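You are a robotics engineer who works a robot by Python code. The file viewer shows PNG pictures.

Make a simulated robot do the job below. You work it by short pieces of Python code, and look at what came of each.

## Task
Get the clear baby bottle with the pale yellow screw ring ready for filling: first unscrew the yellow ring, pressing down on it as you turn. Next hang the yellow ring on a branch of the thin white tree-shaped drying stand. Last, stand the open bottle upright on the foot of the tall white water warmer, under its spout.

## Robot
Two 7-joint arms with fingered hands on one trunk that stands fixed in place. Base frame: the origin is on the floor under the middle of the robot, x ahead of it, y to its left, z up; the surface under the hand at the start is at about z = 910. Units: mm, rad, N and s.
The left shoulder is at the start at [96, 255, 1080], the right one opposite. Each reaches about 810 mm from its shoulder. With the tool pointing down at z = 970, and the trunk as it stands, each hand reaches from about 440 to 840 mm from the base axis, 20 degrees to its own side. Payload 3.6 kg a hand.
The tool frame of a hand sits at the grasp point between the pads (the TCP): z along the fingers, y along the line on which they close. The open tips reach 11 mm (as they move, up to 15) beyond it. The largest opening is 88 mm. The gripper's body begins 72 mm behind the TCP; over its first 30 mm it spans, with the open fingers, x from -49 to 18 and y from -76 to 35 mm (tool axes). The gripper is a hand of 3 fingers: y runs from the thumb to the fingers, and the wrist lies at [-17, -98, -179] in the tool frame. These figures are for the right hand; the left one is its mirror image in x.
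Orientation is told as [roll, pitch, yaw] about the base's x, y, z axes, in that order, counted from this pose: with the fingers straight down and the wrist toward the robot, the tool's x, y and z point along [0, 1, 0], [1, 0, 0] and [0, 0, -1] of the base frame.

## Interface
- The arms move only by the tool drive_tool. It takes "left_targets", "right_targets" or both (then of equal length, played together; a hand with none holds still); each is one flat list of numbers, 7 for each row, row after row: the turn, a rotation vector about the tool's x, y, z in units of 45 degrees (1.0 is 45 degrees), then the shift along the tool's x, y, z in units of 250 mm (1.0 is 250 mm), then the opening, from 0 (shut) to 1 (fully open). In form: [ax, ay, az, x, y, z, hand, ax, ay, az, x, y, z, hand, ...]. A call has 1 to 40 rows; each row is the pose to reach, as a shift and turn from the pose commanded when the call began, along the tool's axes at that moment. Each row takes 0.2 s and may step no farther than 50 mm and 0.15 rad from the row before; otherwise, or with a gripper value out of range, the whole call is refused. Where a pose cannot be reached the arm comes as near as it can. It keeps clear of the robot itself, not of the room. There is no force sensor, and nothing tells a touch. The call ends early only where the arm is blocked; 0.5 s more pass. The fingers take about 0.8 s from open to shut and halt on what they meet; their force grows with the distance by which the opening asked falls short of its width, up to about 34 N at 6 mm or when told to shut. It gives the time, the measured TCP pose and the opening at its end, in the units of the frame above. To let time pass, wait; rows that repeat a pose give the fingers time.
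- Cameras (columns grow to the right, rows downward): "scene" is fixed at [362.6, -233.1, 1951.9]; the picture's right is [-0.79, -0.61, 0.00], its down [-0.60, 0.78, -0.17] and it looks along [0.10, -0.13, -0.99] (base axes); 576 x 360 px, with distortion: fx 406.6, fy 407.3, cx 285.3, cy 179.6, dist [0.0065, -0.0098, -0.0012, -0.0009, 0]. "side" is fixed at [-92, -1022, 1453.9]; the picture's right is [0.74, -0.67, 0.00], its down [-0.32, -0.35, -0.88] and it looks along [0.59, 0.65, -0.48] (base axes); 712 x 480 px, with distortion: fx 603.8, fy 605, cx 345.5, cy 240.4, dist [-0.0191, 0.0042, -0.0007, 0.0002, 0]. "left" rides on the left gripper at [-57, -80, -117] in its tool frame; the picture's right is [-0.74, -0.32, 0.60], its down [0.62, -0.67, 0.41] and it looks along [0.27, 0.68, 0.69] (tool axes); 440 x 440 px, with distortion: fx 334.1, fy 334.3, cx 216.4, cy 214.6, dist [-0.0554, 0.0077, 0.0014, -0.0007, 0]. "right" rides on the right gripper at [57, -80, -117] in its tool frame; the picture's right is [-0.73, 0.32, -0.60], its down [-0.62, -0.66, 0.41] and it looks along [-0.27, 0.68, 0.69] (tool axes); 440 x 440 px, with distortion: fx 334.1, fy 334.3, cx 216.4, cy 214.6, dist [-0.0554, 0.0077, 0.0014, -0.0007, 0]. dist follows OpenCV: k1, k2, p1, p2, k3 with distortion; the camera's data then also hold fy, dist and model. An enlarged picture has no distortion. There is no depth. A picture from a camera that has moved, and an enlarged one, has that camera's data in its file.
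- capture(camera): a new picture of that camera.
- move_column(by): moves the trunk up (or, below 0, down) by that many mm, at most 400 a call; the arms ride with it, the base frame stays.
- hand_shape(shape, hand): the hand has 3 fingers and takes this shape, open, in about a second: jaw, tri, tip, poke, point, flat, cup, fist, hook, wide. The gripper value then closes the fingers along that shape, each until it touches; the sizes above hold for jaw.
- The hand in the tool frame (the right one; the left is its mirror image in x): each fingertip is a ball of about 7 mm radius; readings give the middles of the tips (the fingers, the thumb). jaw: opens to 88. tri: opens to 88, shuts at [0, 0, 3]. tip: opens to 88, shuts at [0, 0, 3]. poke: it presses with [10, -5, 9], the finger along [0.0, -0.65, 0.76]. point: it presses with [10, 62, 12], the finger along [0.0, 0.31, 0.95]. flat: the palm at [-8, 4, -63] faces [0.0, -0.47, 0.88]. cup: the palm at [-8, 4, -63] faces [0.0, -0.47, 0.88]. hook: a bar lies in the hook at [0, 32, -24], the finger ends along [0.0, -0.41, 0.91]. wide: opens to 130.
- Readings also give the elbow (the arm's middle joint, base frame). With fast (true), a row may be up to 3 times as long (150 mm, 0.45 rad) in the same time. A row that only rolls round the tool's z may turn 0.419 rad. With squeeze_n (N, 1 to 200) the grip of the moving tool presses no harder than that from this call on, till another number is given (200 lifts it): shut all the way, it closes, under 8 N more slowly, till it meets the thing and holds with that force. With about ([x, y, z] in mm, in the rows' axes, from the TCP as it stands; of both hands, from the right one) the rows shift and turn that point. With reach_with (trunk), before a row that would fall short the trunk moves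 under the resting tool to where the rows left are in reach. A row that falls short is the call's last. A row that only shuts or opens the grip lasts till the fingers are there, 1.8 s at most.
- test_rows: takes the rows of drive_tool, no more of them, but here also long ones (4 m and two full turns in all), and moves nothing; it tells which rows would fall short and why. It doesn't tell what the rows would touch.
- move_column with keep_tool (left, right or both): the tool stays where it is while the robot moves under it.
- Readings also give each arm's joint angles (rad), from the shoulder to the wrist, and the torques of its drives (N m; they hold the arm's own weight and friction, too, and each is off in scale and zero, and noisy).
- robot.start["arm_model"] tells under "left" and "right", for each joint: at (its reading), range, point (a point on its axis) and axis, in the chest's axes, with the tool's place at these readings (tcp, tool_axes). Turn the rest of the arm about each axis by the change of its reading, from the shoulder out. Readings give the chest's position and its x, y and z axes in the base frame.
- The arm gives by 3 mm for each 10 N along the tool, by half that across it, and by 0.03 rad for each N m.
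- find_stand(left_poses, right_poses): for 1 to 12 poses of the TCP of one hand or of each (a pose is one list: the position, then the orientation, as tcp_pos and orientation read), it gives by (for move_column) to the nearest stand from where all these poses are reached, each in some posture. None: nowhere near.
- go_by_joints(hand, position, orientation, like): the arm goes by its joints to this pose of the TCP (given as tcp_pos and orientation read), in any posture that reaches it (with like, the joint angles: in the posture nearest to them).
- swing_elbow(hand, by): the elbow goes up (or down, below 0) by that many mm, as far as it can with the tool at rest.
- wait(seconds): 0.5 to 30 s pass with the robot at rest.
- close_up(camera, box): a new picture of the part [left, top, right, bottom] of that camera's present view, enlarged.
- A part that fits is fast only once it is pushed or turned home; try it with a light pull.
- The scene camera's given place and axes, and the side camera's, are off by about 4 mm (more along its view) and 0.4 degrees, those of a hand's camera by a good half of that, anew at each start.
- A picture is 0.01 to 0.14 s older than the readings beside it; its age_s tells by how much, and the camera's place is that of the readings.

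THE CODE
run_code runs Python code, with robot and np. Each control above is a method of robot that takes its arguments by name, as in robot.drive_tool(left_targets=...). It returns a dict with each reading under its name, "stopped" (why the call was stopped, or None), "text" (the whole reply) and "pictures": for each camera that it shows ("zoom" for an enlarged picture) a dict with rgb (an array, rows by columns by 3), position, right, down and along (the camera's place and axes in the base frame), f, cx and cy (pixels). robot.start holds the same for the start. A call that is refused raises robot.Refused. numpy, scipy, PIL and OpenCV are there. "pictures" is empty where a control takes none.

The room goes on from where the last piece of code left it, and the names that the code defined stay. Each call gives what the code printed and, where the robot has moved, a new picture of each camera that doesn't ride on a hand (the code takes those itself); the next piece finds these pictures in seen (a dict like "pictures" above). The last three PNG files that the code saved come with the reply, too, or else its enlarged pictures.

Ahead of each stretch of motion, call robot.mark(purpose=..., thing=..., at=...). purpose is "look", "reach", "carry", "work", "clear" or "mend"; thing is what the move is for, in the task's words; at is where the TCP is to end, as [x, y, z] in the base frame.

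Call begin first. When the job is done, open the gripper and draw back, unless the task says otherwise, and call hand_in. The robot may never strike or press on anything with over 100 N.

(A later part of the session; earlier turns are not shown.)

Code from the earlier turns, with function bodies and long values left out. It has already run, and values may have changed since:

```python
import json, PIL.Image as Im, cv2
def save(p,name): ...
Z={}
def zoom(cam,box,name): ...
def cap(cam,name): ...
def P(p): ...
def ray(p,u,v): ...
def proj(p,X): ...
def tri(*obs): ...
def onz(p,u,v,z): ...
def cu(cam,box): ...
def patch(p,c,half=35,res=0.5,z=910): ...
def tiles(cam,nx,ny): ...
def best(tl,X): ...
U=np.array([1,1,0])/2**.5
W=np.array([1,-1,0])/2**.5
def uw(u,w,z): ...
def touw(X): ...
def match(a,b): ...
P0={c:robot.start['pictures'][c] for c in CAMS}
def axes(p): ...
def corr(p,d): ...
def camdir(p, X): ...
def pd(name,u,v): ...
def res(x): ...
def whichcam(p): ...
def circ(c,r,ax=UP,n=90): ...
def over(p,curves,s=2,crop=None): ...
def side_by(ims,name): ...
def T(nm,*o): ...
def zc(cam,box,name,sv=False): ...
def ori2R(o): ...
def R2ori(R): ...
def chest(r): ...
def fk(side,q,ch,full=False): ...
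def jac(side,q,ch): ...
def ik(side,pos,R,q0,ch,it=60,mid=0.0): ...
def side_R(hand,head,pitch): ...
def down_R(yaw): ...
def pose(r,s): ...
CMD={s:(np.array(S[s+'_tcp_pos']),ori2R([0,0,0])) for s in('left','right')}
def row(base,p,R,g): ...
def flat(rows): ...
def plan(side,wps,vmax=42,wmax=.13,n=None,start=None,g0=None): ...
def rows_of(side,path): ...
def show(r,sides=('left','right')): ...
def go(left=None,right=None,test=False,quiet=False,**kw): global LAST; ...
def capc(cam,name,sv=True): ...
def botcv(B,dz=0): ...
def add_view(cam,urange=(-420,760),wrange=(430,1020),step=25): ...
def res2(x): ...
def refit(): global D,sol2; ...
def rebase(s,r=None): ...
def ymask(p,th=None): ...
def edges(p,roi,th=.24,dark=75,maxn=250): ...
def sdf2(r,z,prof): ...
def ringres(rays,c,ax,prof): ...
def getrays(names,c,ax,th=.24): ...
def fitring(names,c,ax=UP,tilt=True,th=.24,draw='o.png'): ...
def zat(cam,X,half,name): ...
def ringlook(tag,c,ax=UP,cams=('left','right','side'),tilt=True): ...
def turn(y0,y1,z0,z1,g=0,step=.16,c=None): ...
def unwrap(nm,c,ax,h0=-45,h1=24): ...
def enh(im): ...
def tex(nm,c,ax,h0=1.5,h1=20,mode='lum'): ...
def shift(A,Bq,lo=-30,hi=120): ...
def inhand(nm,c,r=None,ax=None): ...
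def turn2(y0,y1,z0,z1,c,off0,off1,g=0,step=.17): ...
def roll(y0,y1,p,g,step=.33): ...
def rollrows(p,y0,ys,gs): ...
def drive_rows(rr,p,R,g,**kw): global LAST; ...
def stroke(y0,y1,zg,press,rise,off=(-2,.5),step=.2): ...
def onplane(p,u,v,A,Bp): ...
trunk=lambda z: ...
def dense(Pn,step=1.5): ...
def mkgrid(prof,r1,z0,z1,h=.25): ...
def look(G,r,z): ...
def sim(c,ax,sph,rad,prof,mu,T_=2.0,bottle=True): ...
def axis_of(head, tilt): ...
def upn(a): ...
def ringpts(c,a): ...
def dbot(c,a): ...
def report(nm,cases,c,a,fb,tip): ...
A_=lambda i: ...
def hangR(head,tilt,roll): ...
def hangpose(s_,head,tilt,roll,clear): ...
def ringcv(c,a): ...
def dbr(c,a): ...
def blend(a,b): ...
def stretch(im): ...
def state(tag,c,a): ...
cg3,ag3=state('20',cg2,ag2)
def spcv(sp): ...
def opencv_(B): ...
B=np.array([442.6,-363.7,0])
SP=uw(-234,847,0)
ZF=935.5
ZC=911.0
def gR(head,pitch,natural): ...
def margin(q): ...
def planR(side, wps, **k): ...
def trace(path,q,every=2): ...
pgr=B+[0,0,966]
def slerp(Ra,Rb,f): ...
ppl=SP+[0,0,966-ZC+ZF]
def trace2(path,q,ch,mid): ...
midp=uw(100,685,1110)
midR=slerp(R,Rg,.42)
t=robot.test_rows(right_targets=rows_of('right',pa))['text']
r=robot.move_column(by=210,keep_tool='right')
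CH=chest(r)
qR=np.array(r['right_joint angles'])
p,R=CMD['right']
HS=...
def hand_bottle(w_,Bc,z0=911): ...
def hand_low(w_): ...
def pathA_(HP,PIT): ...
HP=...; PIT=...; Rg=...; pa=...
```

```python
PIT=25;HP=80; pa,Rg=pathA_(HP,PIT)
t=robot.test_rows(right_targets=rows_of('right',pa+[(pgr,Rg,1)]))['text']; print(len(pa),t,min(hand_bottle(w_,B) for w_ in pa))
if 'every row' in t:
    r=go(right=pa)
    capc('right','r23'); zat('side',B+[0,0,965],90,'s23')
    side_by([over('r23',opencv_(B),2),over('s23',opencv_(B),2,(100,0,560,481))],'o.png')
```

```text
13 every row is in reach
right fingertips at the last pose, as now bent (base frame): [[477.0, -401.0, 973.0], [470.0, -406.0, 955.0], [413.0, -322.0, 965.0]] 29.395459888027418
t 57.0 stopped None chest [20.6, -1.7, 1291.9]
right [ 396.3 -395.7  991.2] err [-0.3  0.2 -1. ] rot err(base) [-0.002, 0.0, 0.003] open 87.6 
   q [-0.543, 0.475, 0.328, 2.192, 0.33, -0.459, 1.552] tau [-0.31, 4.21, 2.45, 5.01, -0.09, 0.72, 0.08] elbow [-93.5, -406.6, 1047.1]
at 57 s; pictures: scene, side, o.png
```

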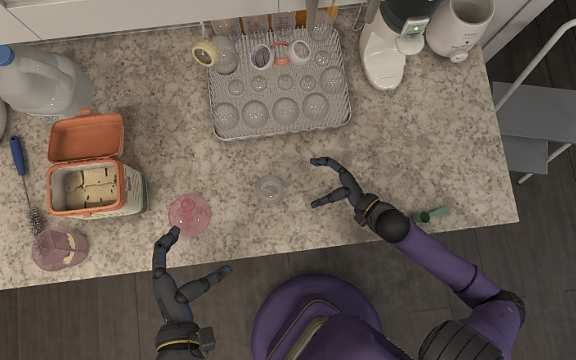

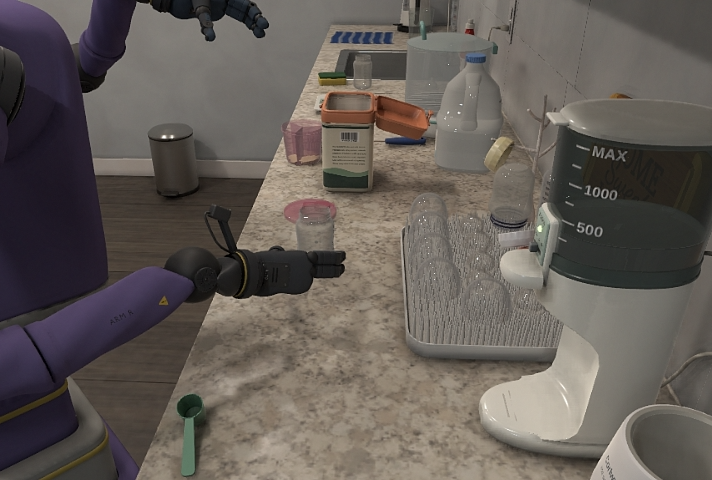

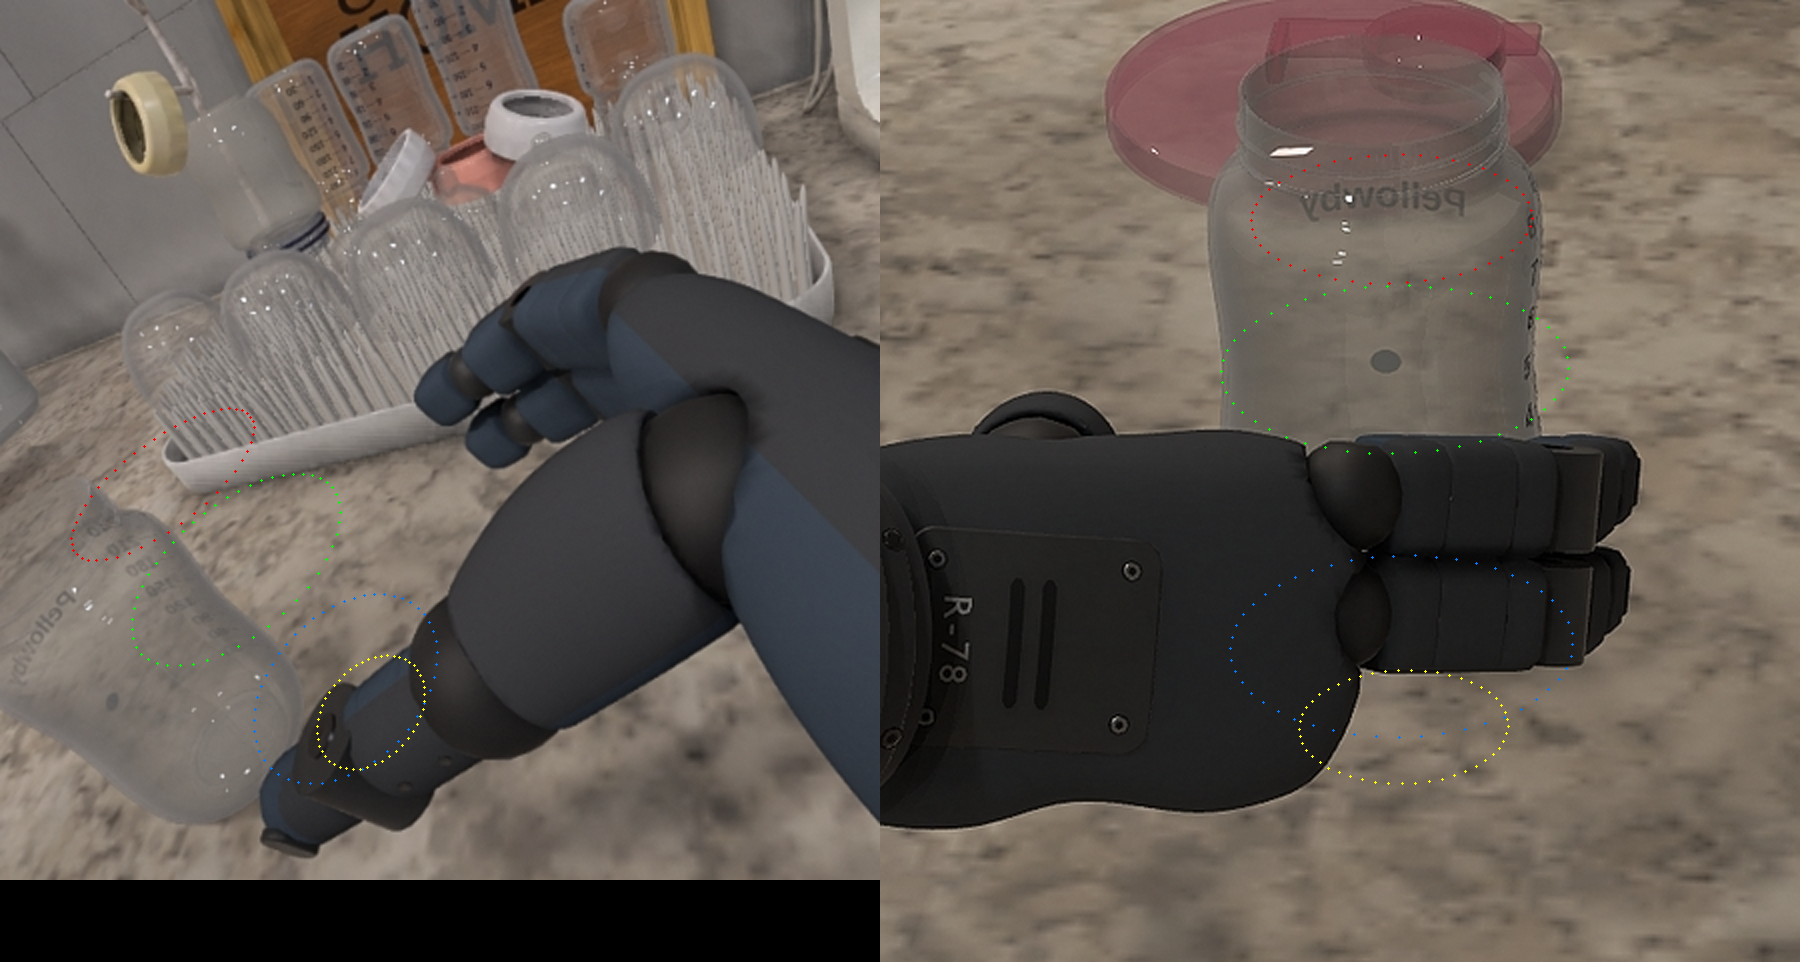

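```python
Bn=onz('scene0',269.5,189,985); Bn[2]=0; print(Bn,touw(Bn))
zat('scene',Bn+[0,0,980],75,'t24'); zat('side',Bn+[0,0,985],75,'s24'); zat('left',Bn+[0,0,970],70,'l24'); capc('left','l24f')
zc('scene',[0,0,576,360],'t24f')
side_by([over('t24',opencv_(Bn),2,(150,40,430,320)),over('s24',opencv_(Bn),2,(200,20,520,460))],'o.png')
a=cv2.cvtColor(P0['scene']['rgb'],cv2.COLOR_RGB2GRAY); b=cv2.cvtColor(robot.capture(camera='scene')['pictures']['scene']['rgb'],cv2.COLOR_RGB2GRAY)
Im.fromarray(cv2.resize(np.stack([a,b,b],-1),None,fx=2.5,fy=2.5,interpolation=cv2.INTER_CUBIC)).save('o2.png')
q=qR
for w_ in pa:
    q,e,pts=ik('right',w_[0],w_[1],q,CH,mid=.03); X=w_[0]+HS[:,:3]@w_[1].T
    print(touw(w_[0]),'thumb',touw(X[4]),'fing',touw(X[1]),round(hand_bottle(w_,B)),q,round(e,1))
```

```text
[ 473.3 -317.3    0. ] [110.3 559.    0. ]
[  92.   676.6 1109.9] thumb [  57.2  641.4 1097.4] fing [ 119.5  719.7 1119.2] 75 [-1.02  1.96  0.85  1.88  0.81 -0.81  1.06] 0.0
[  64.4  652.6 1108.4] thumb [  33.6  614.5 1094. ] fing [  88.   697.9 1118.3] 64 [-0.91  1.81  0.75  2.03  0.74 -0.8   1.19] 0.0
[  40.7  631.6 1105.2] thumb [  14.1  591.  1089.7] fing [  60.3  678.8 1115.1] 59 [-0.8   1.65  0.66  2.14  0.68 -0.81  1.27] 0.0
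[  20.8  613.7 1100.4] thumb [  -1.5  570.7 1084.3] fing [  36.3  662.5 1109.8] 57 [-0.71  1.46  0.6   2.23  0.64 -0.83  1.28] 0.0
[   4.4  598.7 1094.2] thumb [ -13.4  553.7 1078.1] fing [  15.9  648.8 1102.5] 58 [-0.66  1.27  0.58  2.29  0.63 -0.84  1.24] 0.0
[  -8.6  586.7 1086.5] thumb [ -21.8  539.9 1071.1] fing [  -1.   637.8 1093.3] 61 [-0.65  1.09  0.59  2.33  0.62 -0.83  1.22] 0.0
[ -18.2  577.6 1077.7] thumb [ -27.   529.4 1063.5] fing [ -14.4  629.3 1082.5] 63 [-0.65  0.94  0.59  2.35  0.62 -0.8   1.21] 0.0
[ -24.7  571.4 1067.7] thumb [ -29.2  522.1 1055.3] fing [ -24.4  623.4 1070.1] 63 [-0.64  0.81  0.58  2.35  0.62 -0.76  1.22] 0.0
[ -28.3  567.9 1056.8] thumb [ -28.6  517.9 1046.5] fing [ -31.   619.9 1056.5] 61 [-0.62  0.7   0.56  2.33  0.62 -0.71  1.22] 0.0
[ -28.4  567.  1044.3] thumb [ -24.9  516.6 1036.6] fing [ -34.   618.6 1041. ] 56 [-0.59  0.6   0.53  2.3   0.62 -0.66  1.23] 0.0
[ -17.5  563.5 1021.1] thumb [ -10.3  513.2 1016.6] fing [ -25.6  614.5 1014.5] 43 [-0.54  0.48  0.46  2.25  0.57 -0.6   1.25] 0.0
[ -4.2 560.8 999.4] thumb [  5.6 510.8 997.6] fing [-14.  611.1 990. ] 33 [-0.49  0.37  0.4   2.19  0.53 -0.54  1.25] 0.0
[  0.5 560.4 992.2] thumb [ 11.1 510.5 991.4] fing [ -9.9 610.3 981.9] 29 [-0.47  0.34  0.39  2.17  0.53 -0.52  1.25] 0.0
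at 57 s; pictures: o.png, o2.png
```

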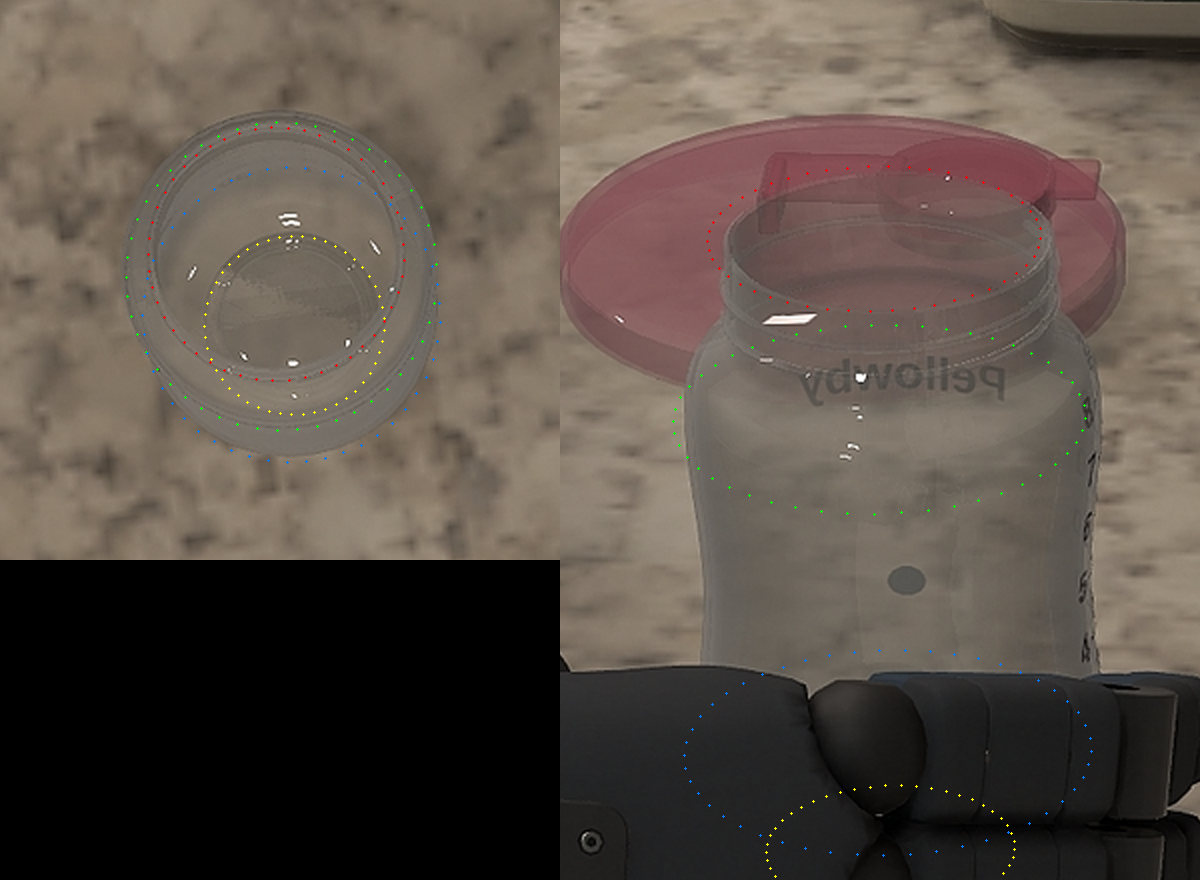

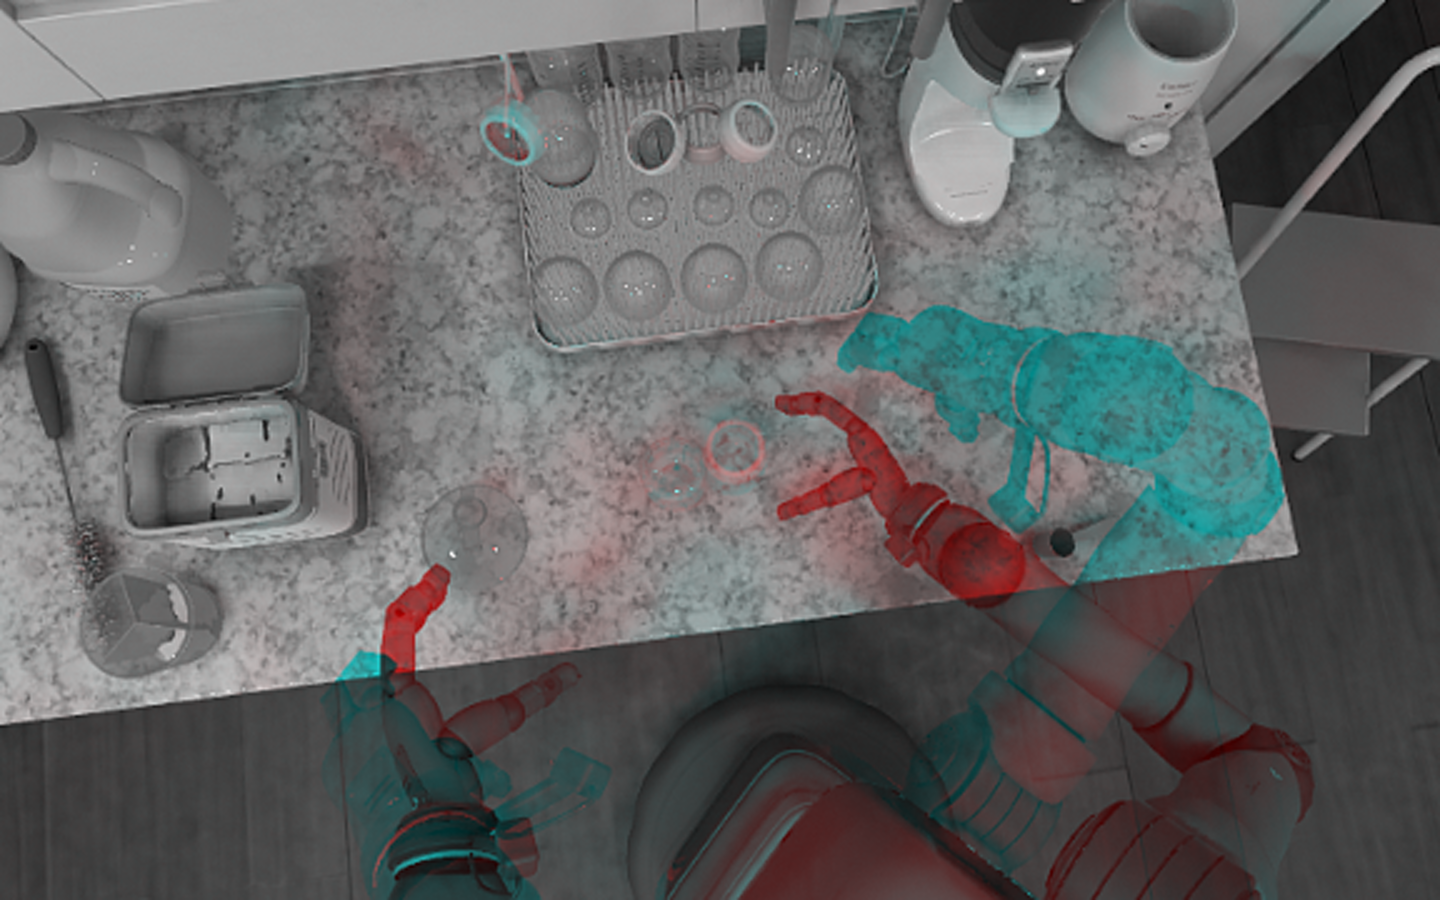

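```python
B=uw(110,560.8,0); HP=84; Rg=gR(HP,PIT,1); pgr=B+[0,0,966]; rebase('right')
pa=planR('right',[(pgr-Rg[:,2]*50,Rg,1,28),(pgr,Rg,1,20)])
t=robot.test_rows(right_targets=rows_of('right',pa))['text']; print(len(pa),t,[round(hand_bottle(w_,B)) for w_ in pa])
if 'every row' in t:
    robot.mark(purpose='reach',thing='open baby bottle',at=[float(x) for x in pgr])
    r=go(right=pa)
    capc('right','r25'); zat('side',B+[0,0,965],90,'s25'); zat('scene',B+[0,0,980],90,'t25')
    side_by([over('r25',opencv_(B),2),over('t25',opencv_(B),2,(130,20,480,340))],'o.png')
```

```text
6 every row is in reach
right fingertips at the last pose, as now bent (base frame): [[512.0, -354.0, 974.0], [505.0, -359.0, 956.0], [442.0, -279.0, 966.0]] [60, 37, 19, 9, 9, 8]
t 58.6 stopped None chest [21.2, -1.1, 1291.8]
right [ 473.  -319.8  967.1] err [-1.3 -1.   1.1] rot err(base) [-0.0, 0.0, -0.001] open 87.6 
   q [-0.22, 0.363, 0.065, 2.025, 0.157, -0.536, 1.524] tau [2.41, 2.83, 1.38, 5.05, -0.12, 0.86, 0.04] elbow [-10.2, -365.3, 1002.5]
at 59 s; pictures: scene, side, o.png
```

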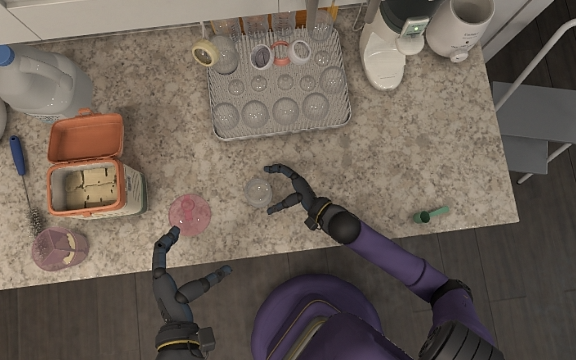

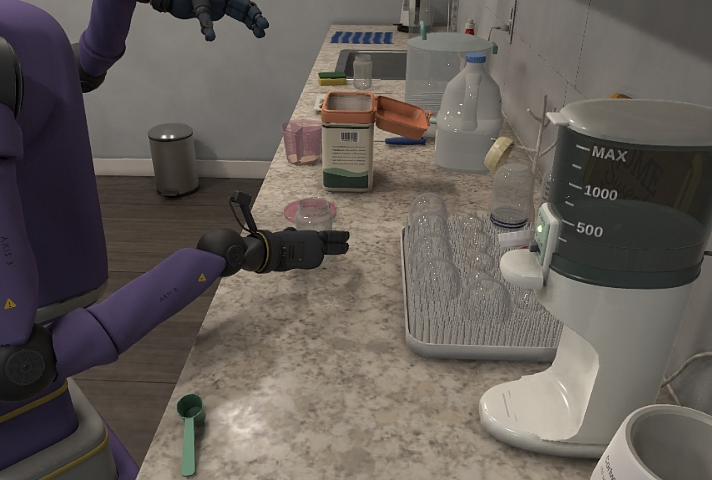

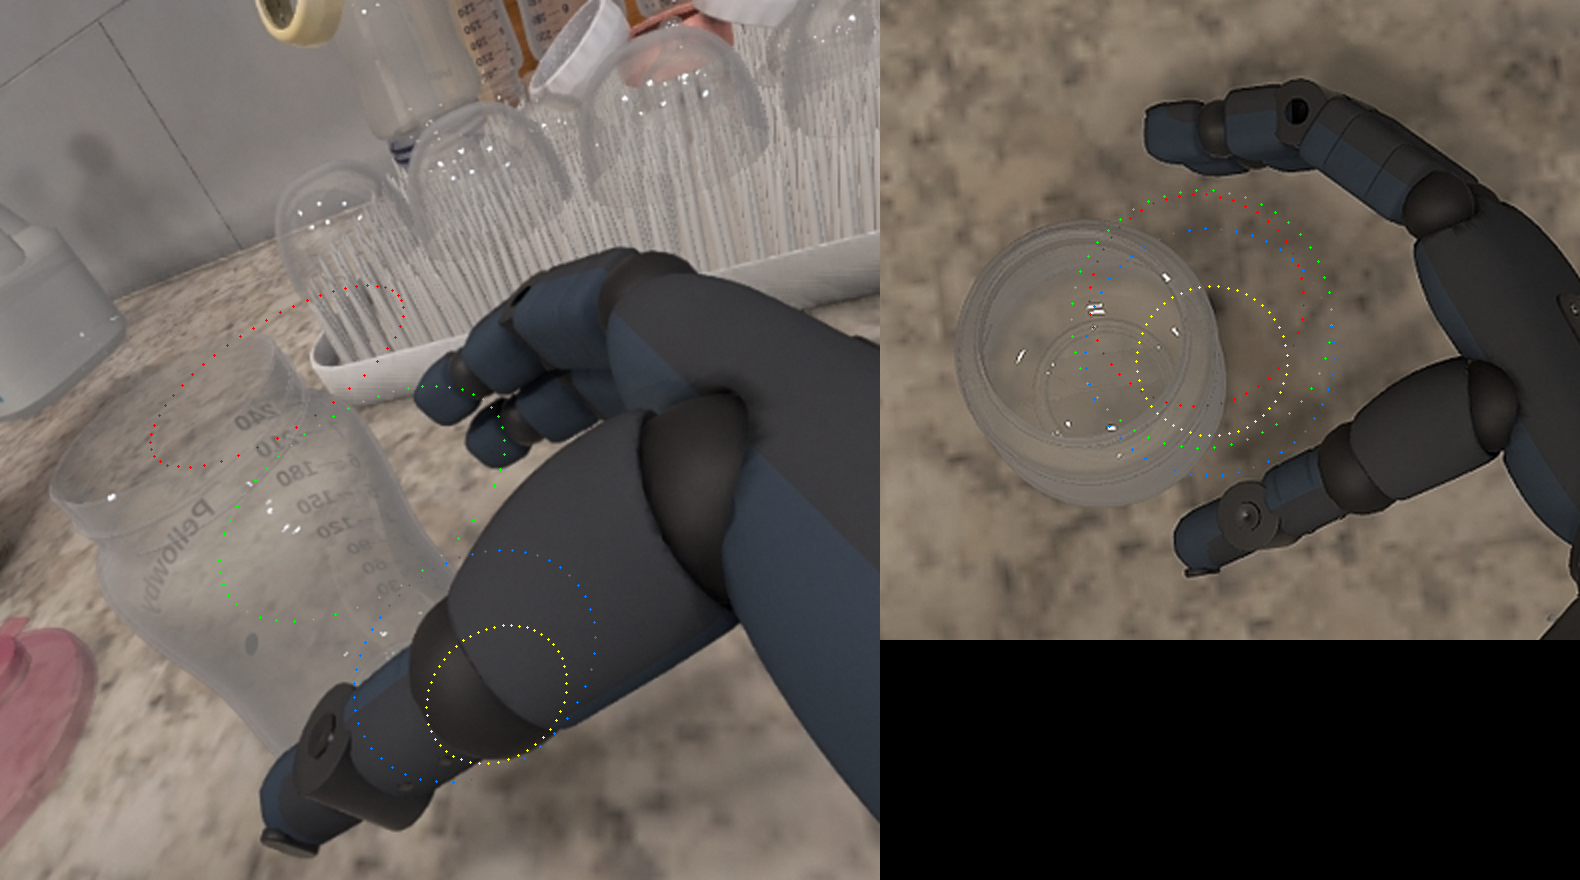

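```python
def track(nm_ref,nm,c,half=70):
    g=lambda n:cv2.cvtColor(Z[n]['rgb'],cv2.COLOR_RGB2GRAY).astype(np.float32)
    return None
Bn=onz('t25',130+(1078-880)/2,20+333/2,1021); Bn[2]=0; print(touw(Bn))
zat('scene',Bn+[0,0,980],90,'t26'); zat('left',Bn+[0,0,965],90,'l26'); capc('right','r26')
r=robot.wait(seconds=.5); print(r['t'])
zat('scene',Bn+[0,0,980],90,'t27'); capc('right','r27')
side_by([over('t26',opencv_(Bn),2,(130,20,480,340)),over('t27',opencv_(Bn),2,(130,20,480,340))],'o.png')
side_by([over('r26',opencv_(Bn),2),over('r27',opencv_(Bn),2)],'o2.png')
```

```text
[138.8 556.3   0. ]
59.1
at 59 s; pictures: scene, side, o.png, o2.png
```

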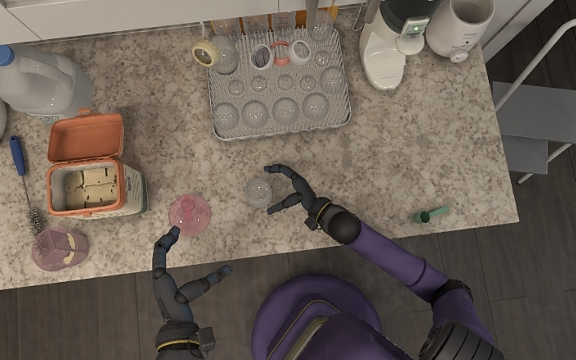

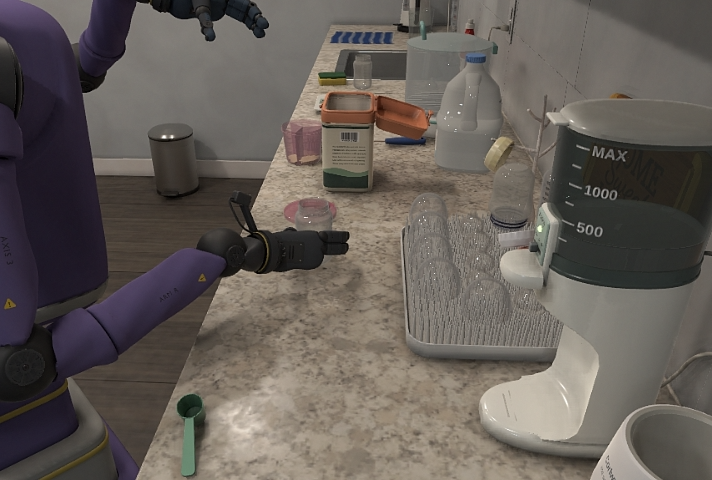

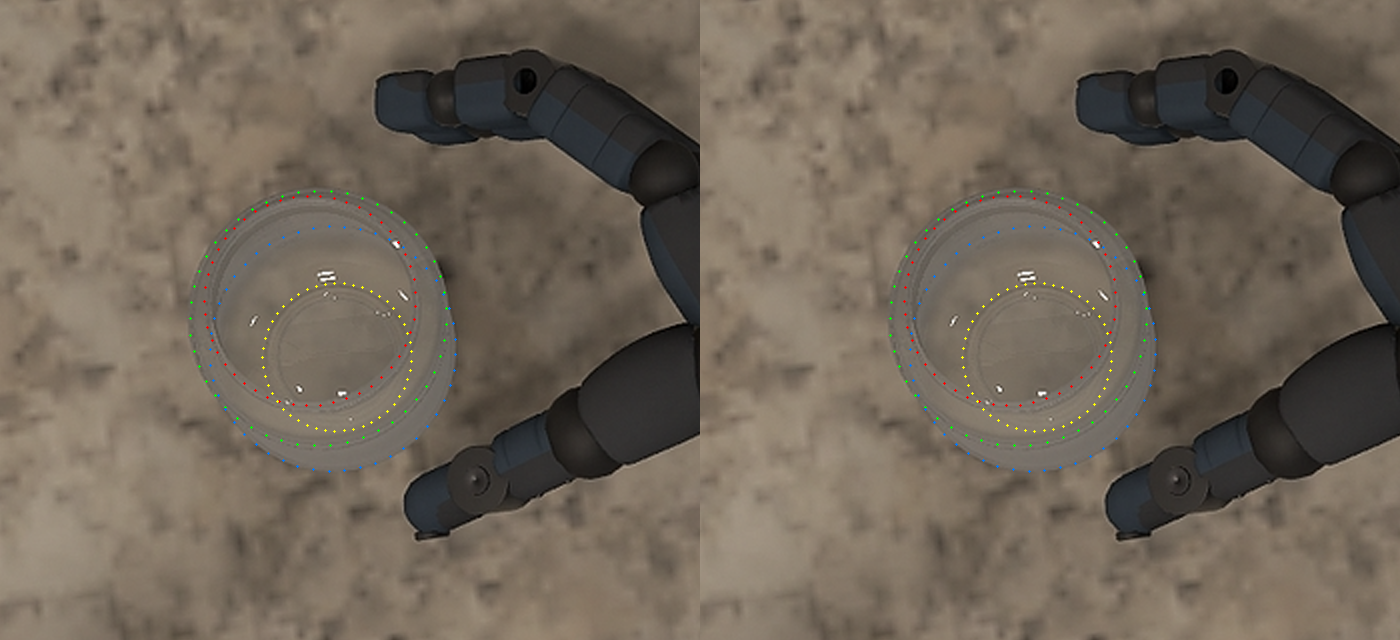

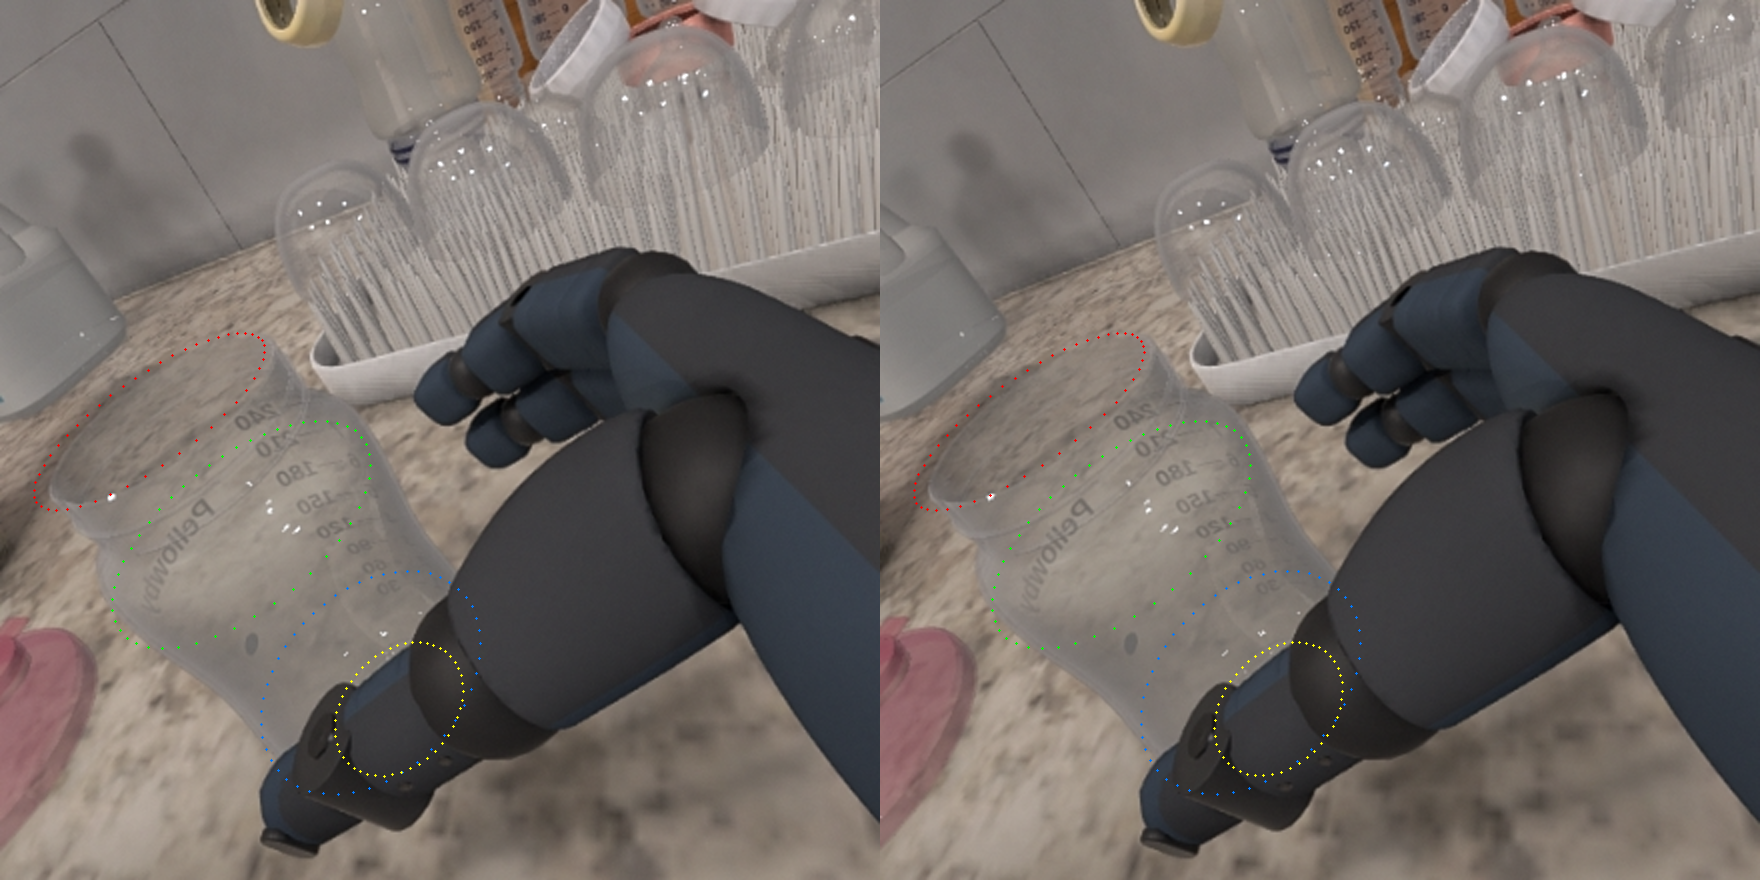

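```python
B=uw(138,556.8,0); pgr=B+[0,0,966]
pa=planR('right',[(pgr,Rg,1,14)]); print(len(pa),[round(hand_bottle(w_,B)) for w_ in pa])
robot.mark(purpose='reach',thing='open baby bottle',at=[float(x) for x in pgr])
r=go(right=pa)
capc('right','r28'); zat('scene',B+[0,0,980],90,'t28')
side_by([over('r28',opencv_(B),2),over('t28',opencv_(B)+[[pose(r,'right')[0]+Rg@np.array(f) for f in r['right_fingertips']]],2,(130,20,480,340))],'o.png')
```

```text
4 [8, 7, 8, 8]
t 60.4 stopped None chest [21.3, -1.0, 1291.8]
right [ 489.5 -295.8  966. ] err [-1.8  0.3  0. ] rot err(base) [0.001, 0.002, -0.001] open 87.6 
   q [-0.152, 0.295, 0.024, 1.997, 0.098, -0.572, 1.506] tau [4.21, 2.54, 0.79, 5.29, -0.09, 0.73, 0.07] elbow [7.8, -346.9, 994.5]
at 60 s; pictures: scene, side, o.png
```

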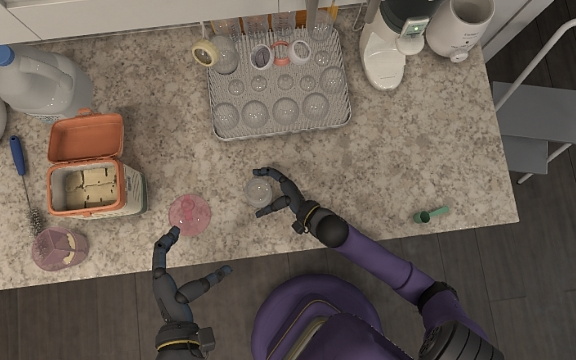

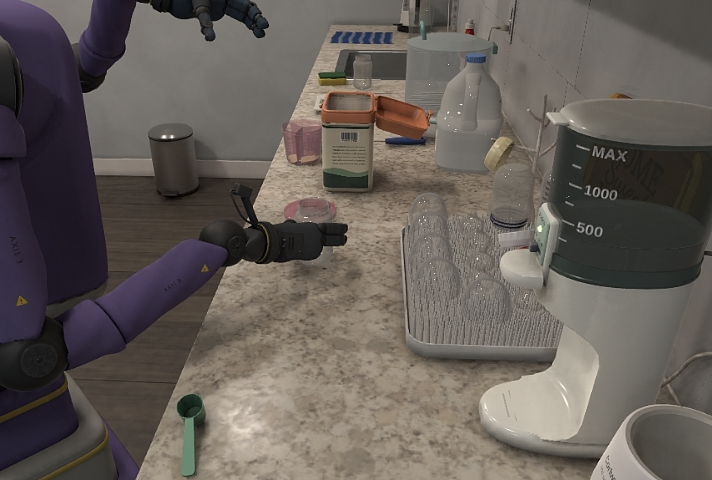

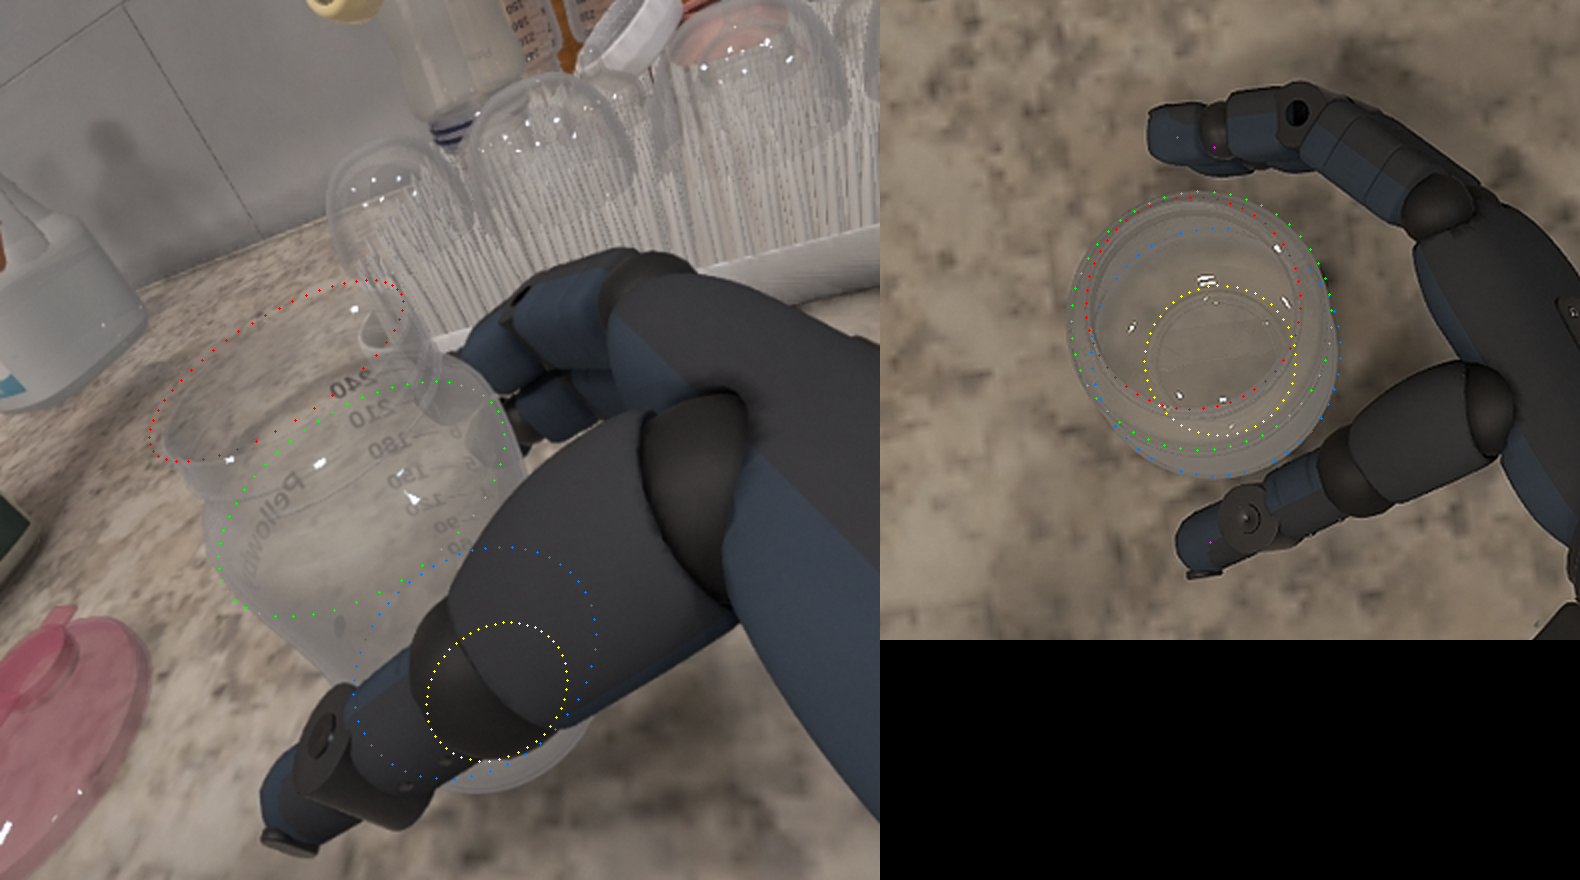

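```python
p,R=CMD['right']
r=go(right=[(p,R,0)],squeeze_n=14); print(r['right_fingertips'])
capc('right','r29'); zat('scene',B+[0,0,980],90,'t29')
side_by([over('r29',opencv_(B),2),over('t29',opencv_(B),2,(130,20,480,340))],'o.png')
CH=chest(r); qR=np.array(r['right_joint angles'])
Rp=gR(0,PIT,1); ppl=SP+[0,0,966-ZC+ZF]; prep=ppl-W*95+[0,0,12]
pb=planR('right',[(p+[0,0,24]-U*4,R,0,14),(uw(-100,632,1006),gR(40,PIT,1),0),(prep,Rp,0)],wmax=.125)
def rackgap(X,rad):
    a=touw(X); du=max(0,a[0]-240,-125-a[0]); dw=max(0,700-a[1]); dz=max(0,a[2]-1018); return np.linalg.norm([du,dw,dz])-rad
print(len(pb),[round(rackgap(w_[0]-[0,0,50],33)) for w_ in pb],[round(min(rackgap(w_[0]+w_[1]@h[:3],h[3]) for h in HS)) for w_ in pb+[(ppl,Rp)]])
q=trace(pb+[(ppl,Rp,0)],qR,3); go(right=pb+[(ppl+[0,0,12],Rp,0),(ppl,Rp,0)],test=True)
```

```text
t 61.9 stopped None chest [21.3, -0.9, 1291.8]
right [ 489.9 -295.8  966.3] err [-1.4  0.3  0.3] rot err(base) [0.001, 0.002, -0.001] open 56.4 
   q [-0.15, 0.295, 0.024, 1.997, 0.099, -0.574, 1.506] tau [3.6, 2.17, 1.01, 5.41, -0.18, 0.76, 0.06] elbow [7.8, -346.9, 994.5]
[[10.4, 37.8, 2.2], [-10.1, 37.8, 3.1], [-0.1, -36.0, 2.3]]
17 [110, 110, 110, 107, 100, 91, 78, 64, 47, 28, 10, 3, 16, 37, 57, 71, 76] [82, 82, 82, 79, 73, 65, 55, 43, 30, 22, 37, 34, 10, 10, 29, 43, 48, -9]
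0 [137.8 556.8 970.9] cam [  64.7  468.7 1072. ] wr [ -20.3  441.8 1031.3] el [-237.1  253.8  993.6] [-0.14  0.3   0.03  1.99  0.11 -0.58  1.5 ] 0.0
3 [113.1 560.2 995.5] cam [  44.7  468.3 1096.6] wr [ -38.8  437.1 1055.9] el [-246.8  245.1  995.2] [-0.18  0.3   0.1   2.1   0.11 -0.67  1.51] 0.0
6 [  -3.7  588.5 1003.6] cam [ -35.   478.4 1104.7] wr [-101.8  419.5 1064. ] el [-247.6  179.4  994.1] [-0.32  0.12  0.36  2.23 -0.06 -0.72  1.61] 0.0
9 [-108.2  638.8 1006. ] cam [ -95.3  525.  1107.1] wr [-134.9  445.2 1066.4] el [-212.   178.3  985.1] [-0.23  0.02  0.57  2.18 -0.27 -0.8   1.73] 0.0
12 [-174.   695.4 1005.5] cam [-125.8  591.5 1106.6] wr [-138.   503.3 1065.9] el [-165.7  228.5  979.3] [-0.    0.02  0.7   2.   -0.53 -0.87  1.86] 0.0
15 [-229.2  747.3 1002.9] cam [-151.6  663.1 1104. ] wr [-136.3  575.3 1063.3] el [-120.4  295.   992.8] [ 0.26  0.06  0.82  1.73 -0.86 -0.9   2.03] 0.0
17 [-234.   847.   990.5] cam [-154.   765.1 1091.6] wr [-136.2  677.7 1050.9] el [-116.1  389.2 1039.9] [ 0.53  0.27  0.83  1.19 -1.07 -0.77  2.25] 0.0
every row is in reach
right fingertips at the last pose, as now bent (base frame): [[411.0, -797.0, 999.0], [405.0, -791.0, 981.0], [460.0, -741.0, 990.0]]
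at 62 s; pictures: scene, side, o.png
```

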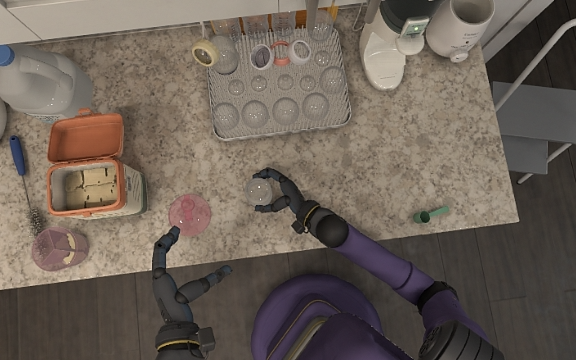

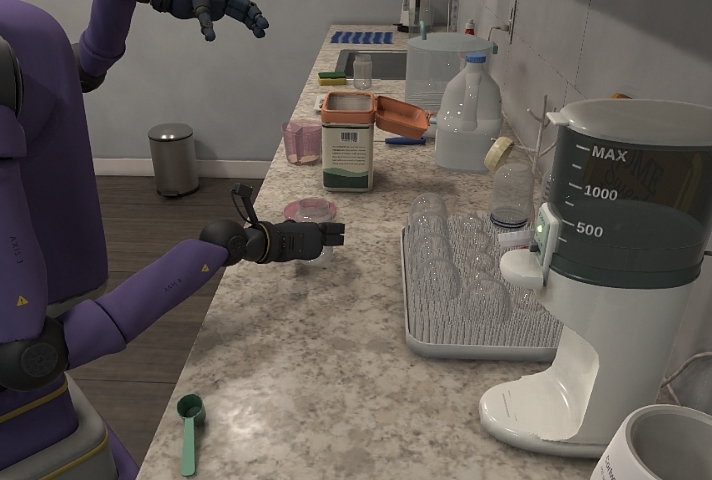

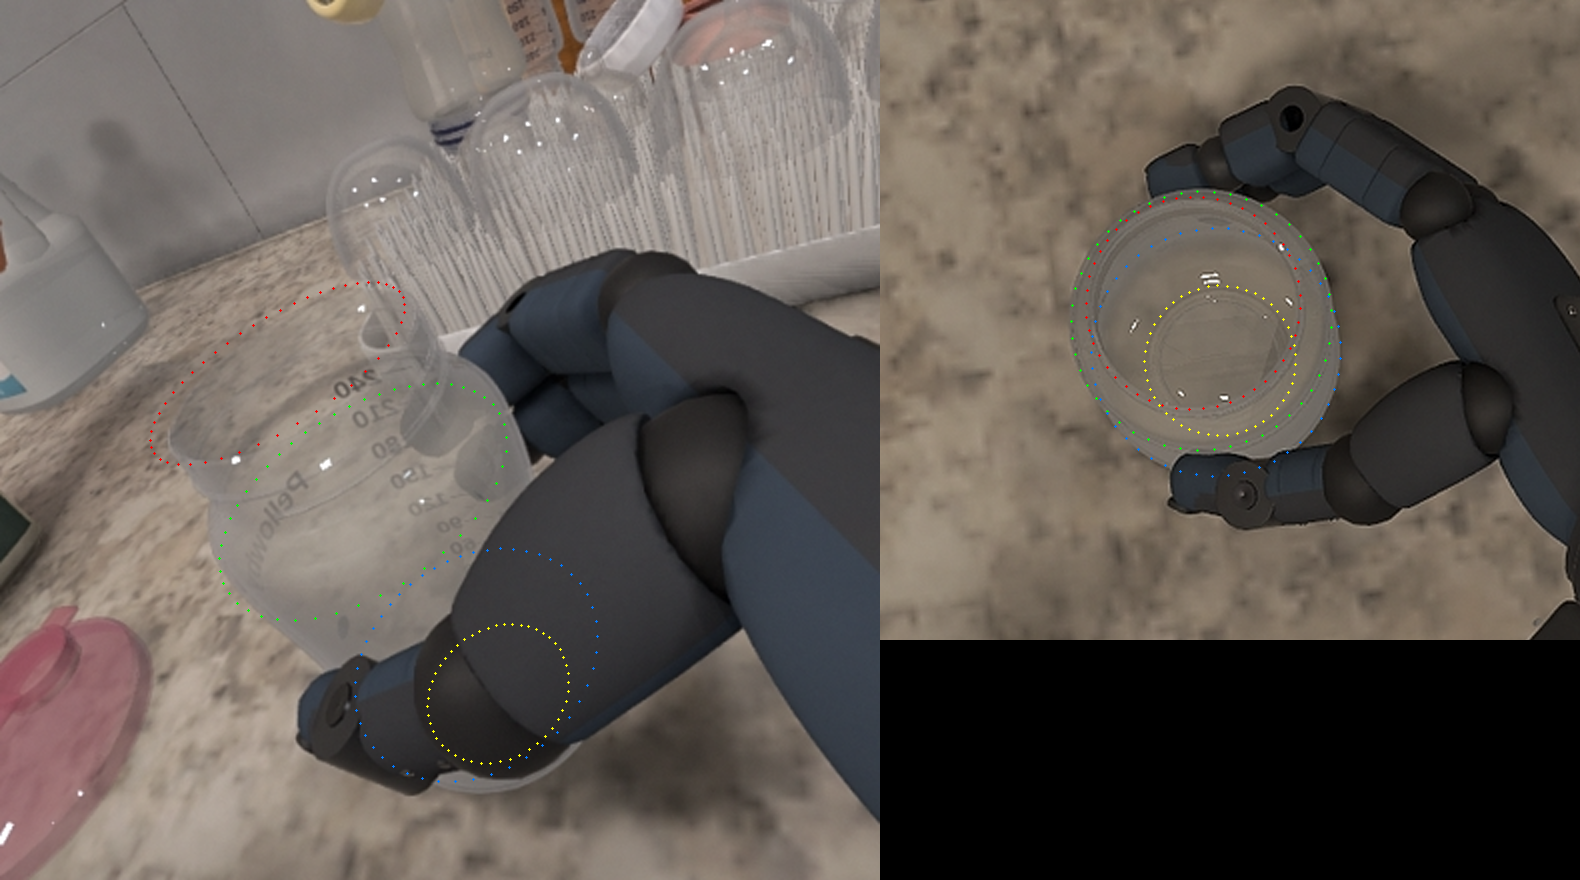

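```python
pb=planR('right',[(p+[0,0,24]-U*4,R,0,14),(uw(-110,612,1006),gR(44,PIT,1),0),(uw(-212,675,1005),gR(14,PIT,1),0),(prep,Rp,0,32)],wmax=.125)
print(len(pb),[round(rackgap(w_[0]-[0,0,50],33)) for w_ in pb],[round(min(rackgap(w_[0]+w_[1]@h[:3],h[3]) for h in HS)) for w_ in pb])
t=robot.test_rows(right_targets=rows_of('right',pb))['text']; print(t)
if 'every row' in t:
    robot.mark(purpose='carry',thing='open baby bottle',at=[float(x) for x in ppl])
    r=go(right=pb); print(r['right_fingertips'])
    def held(p,d=0): # bottle outline for a TCP position
        b=np.r_[p[:2],p[2]-966]; return opencv_(b)
    pc=CMD['right'][0]
    capc('right','r30'); zat('scene',pc,110,'t30'); zat('side',pc+W*40,120,'s30')
    side_by([over('r30',held(pc)+[circ(SP+[0,0,1076.5],6.5,n=30),circ(SP+[0,0,ZF],20,n=40)],2)],'o.png'); side_by([over('t30',held(pc),2,(130,0,480,340)),over('s30',held(pc),2,(100,0,600,481))],'o2.png')
```

```text
19 [110, 110, 110, 108, 103, 97, 88, 78, 66, 54, 43, 38, 41, 48, 58, 67, 73, 75, 76] [82, 82, 82, 80, 76, 70, 63, 55, 47, 42, 51, 69, 63, 49, 41, 40, 45, 47, 48]
every row is in reach
right fingertips at the last pose, as now bent (base frame): [[344.0, -729.0, 1011.0], [338.0, -723.0, 993.0], [392.0, -673.0, 1002.0]]
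t 66.1 stopped None chest [21.4, -1.5, 1292.2]
right [ 364.4 -698.  1004.2] err [-1.9 -0.8  1.7] rot err(base) [0.002, -0.003, 0.0] open 56.6 
   q [0.08, 0.291, 0.579, 1.717, -0.759, -1.148, 2.304] tau [4.99, 6.79, 0.67, 5.03, -0.62, 0.42, 0.01] elbow [71.7, -358.8, 1000.6]
[[9.8, 37.0, 3.4], [-10.5, 37.1, 2.8], [0.4, -36.4, 2.8]]
at 66 s; pictures: scene, side, o.png, o2.png
```

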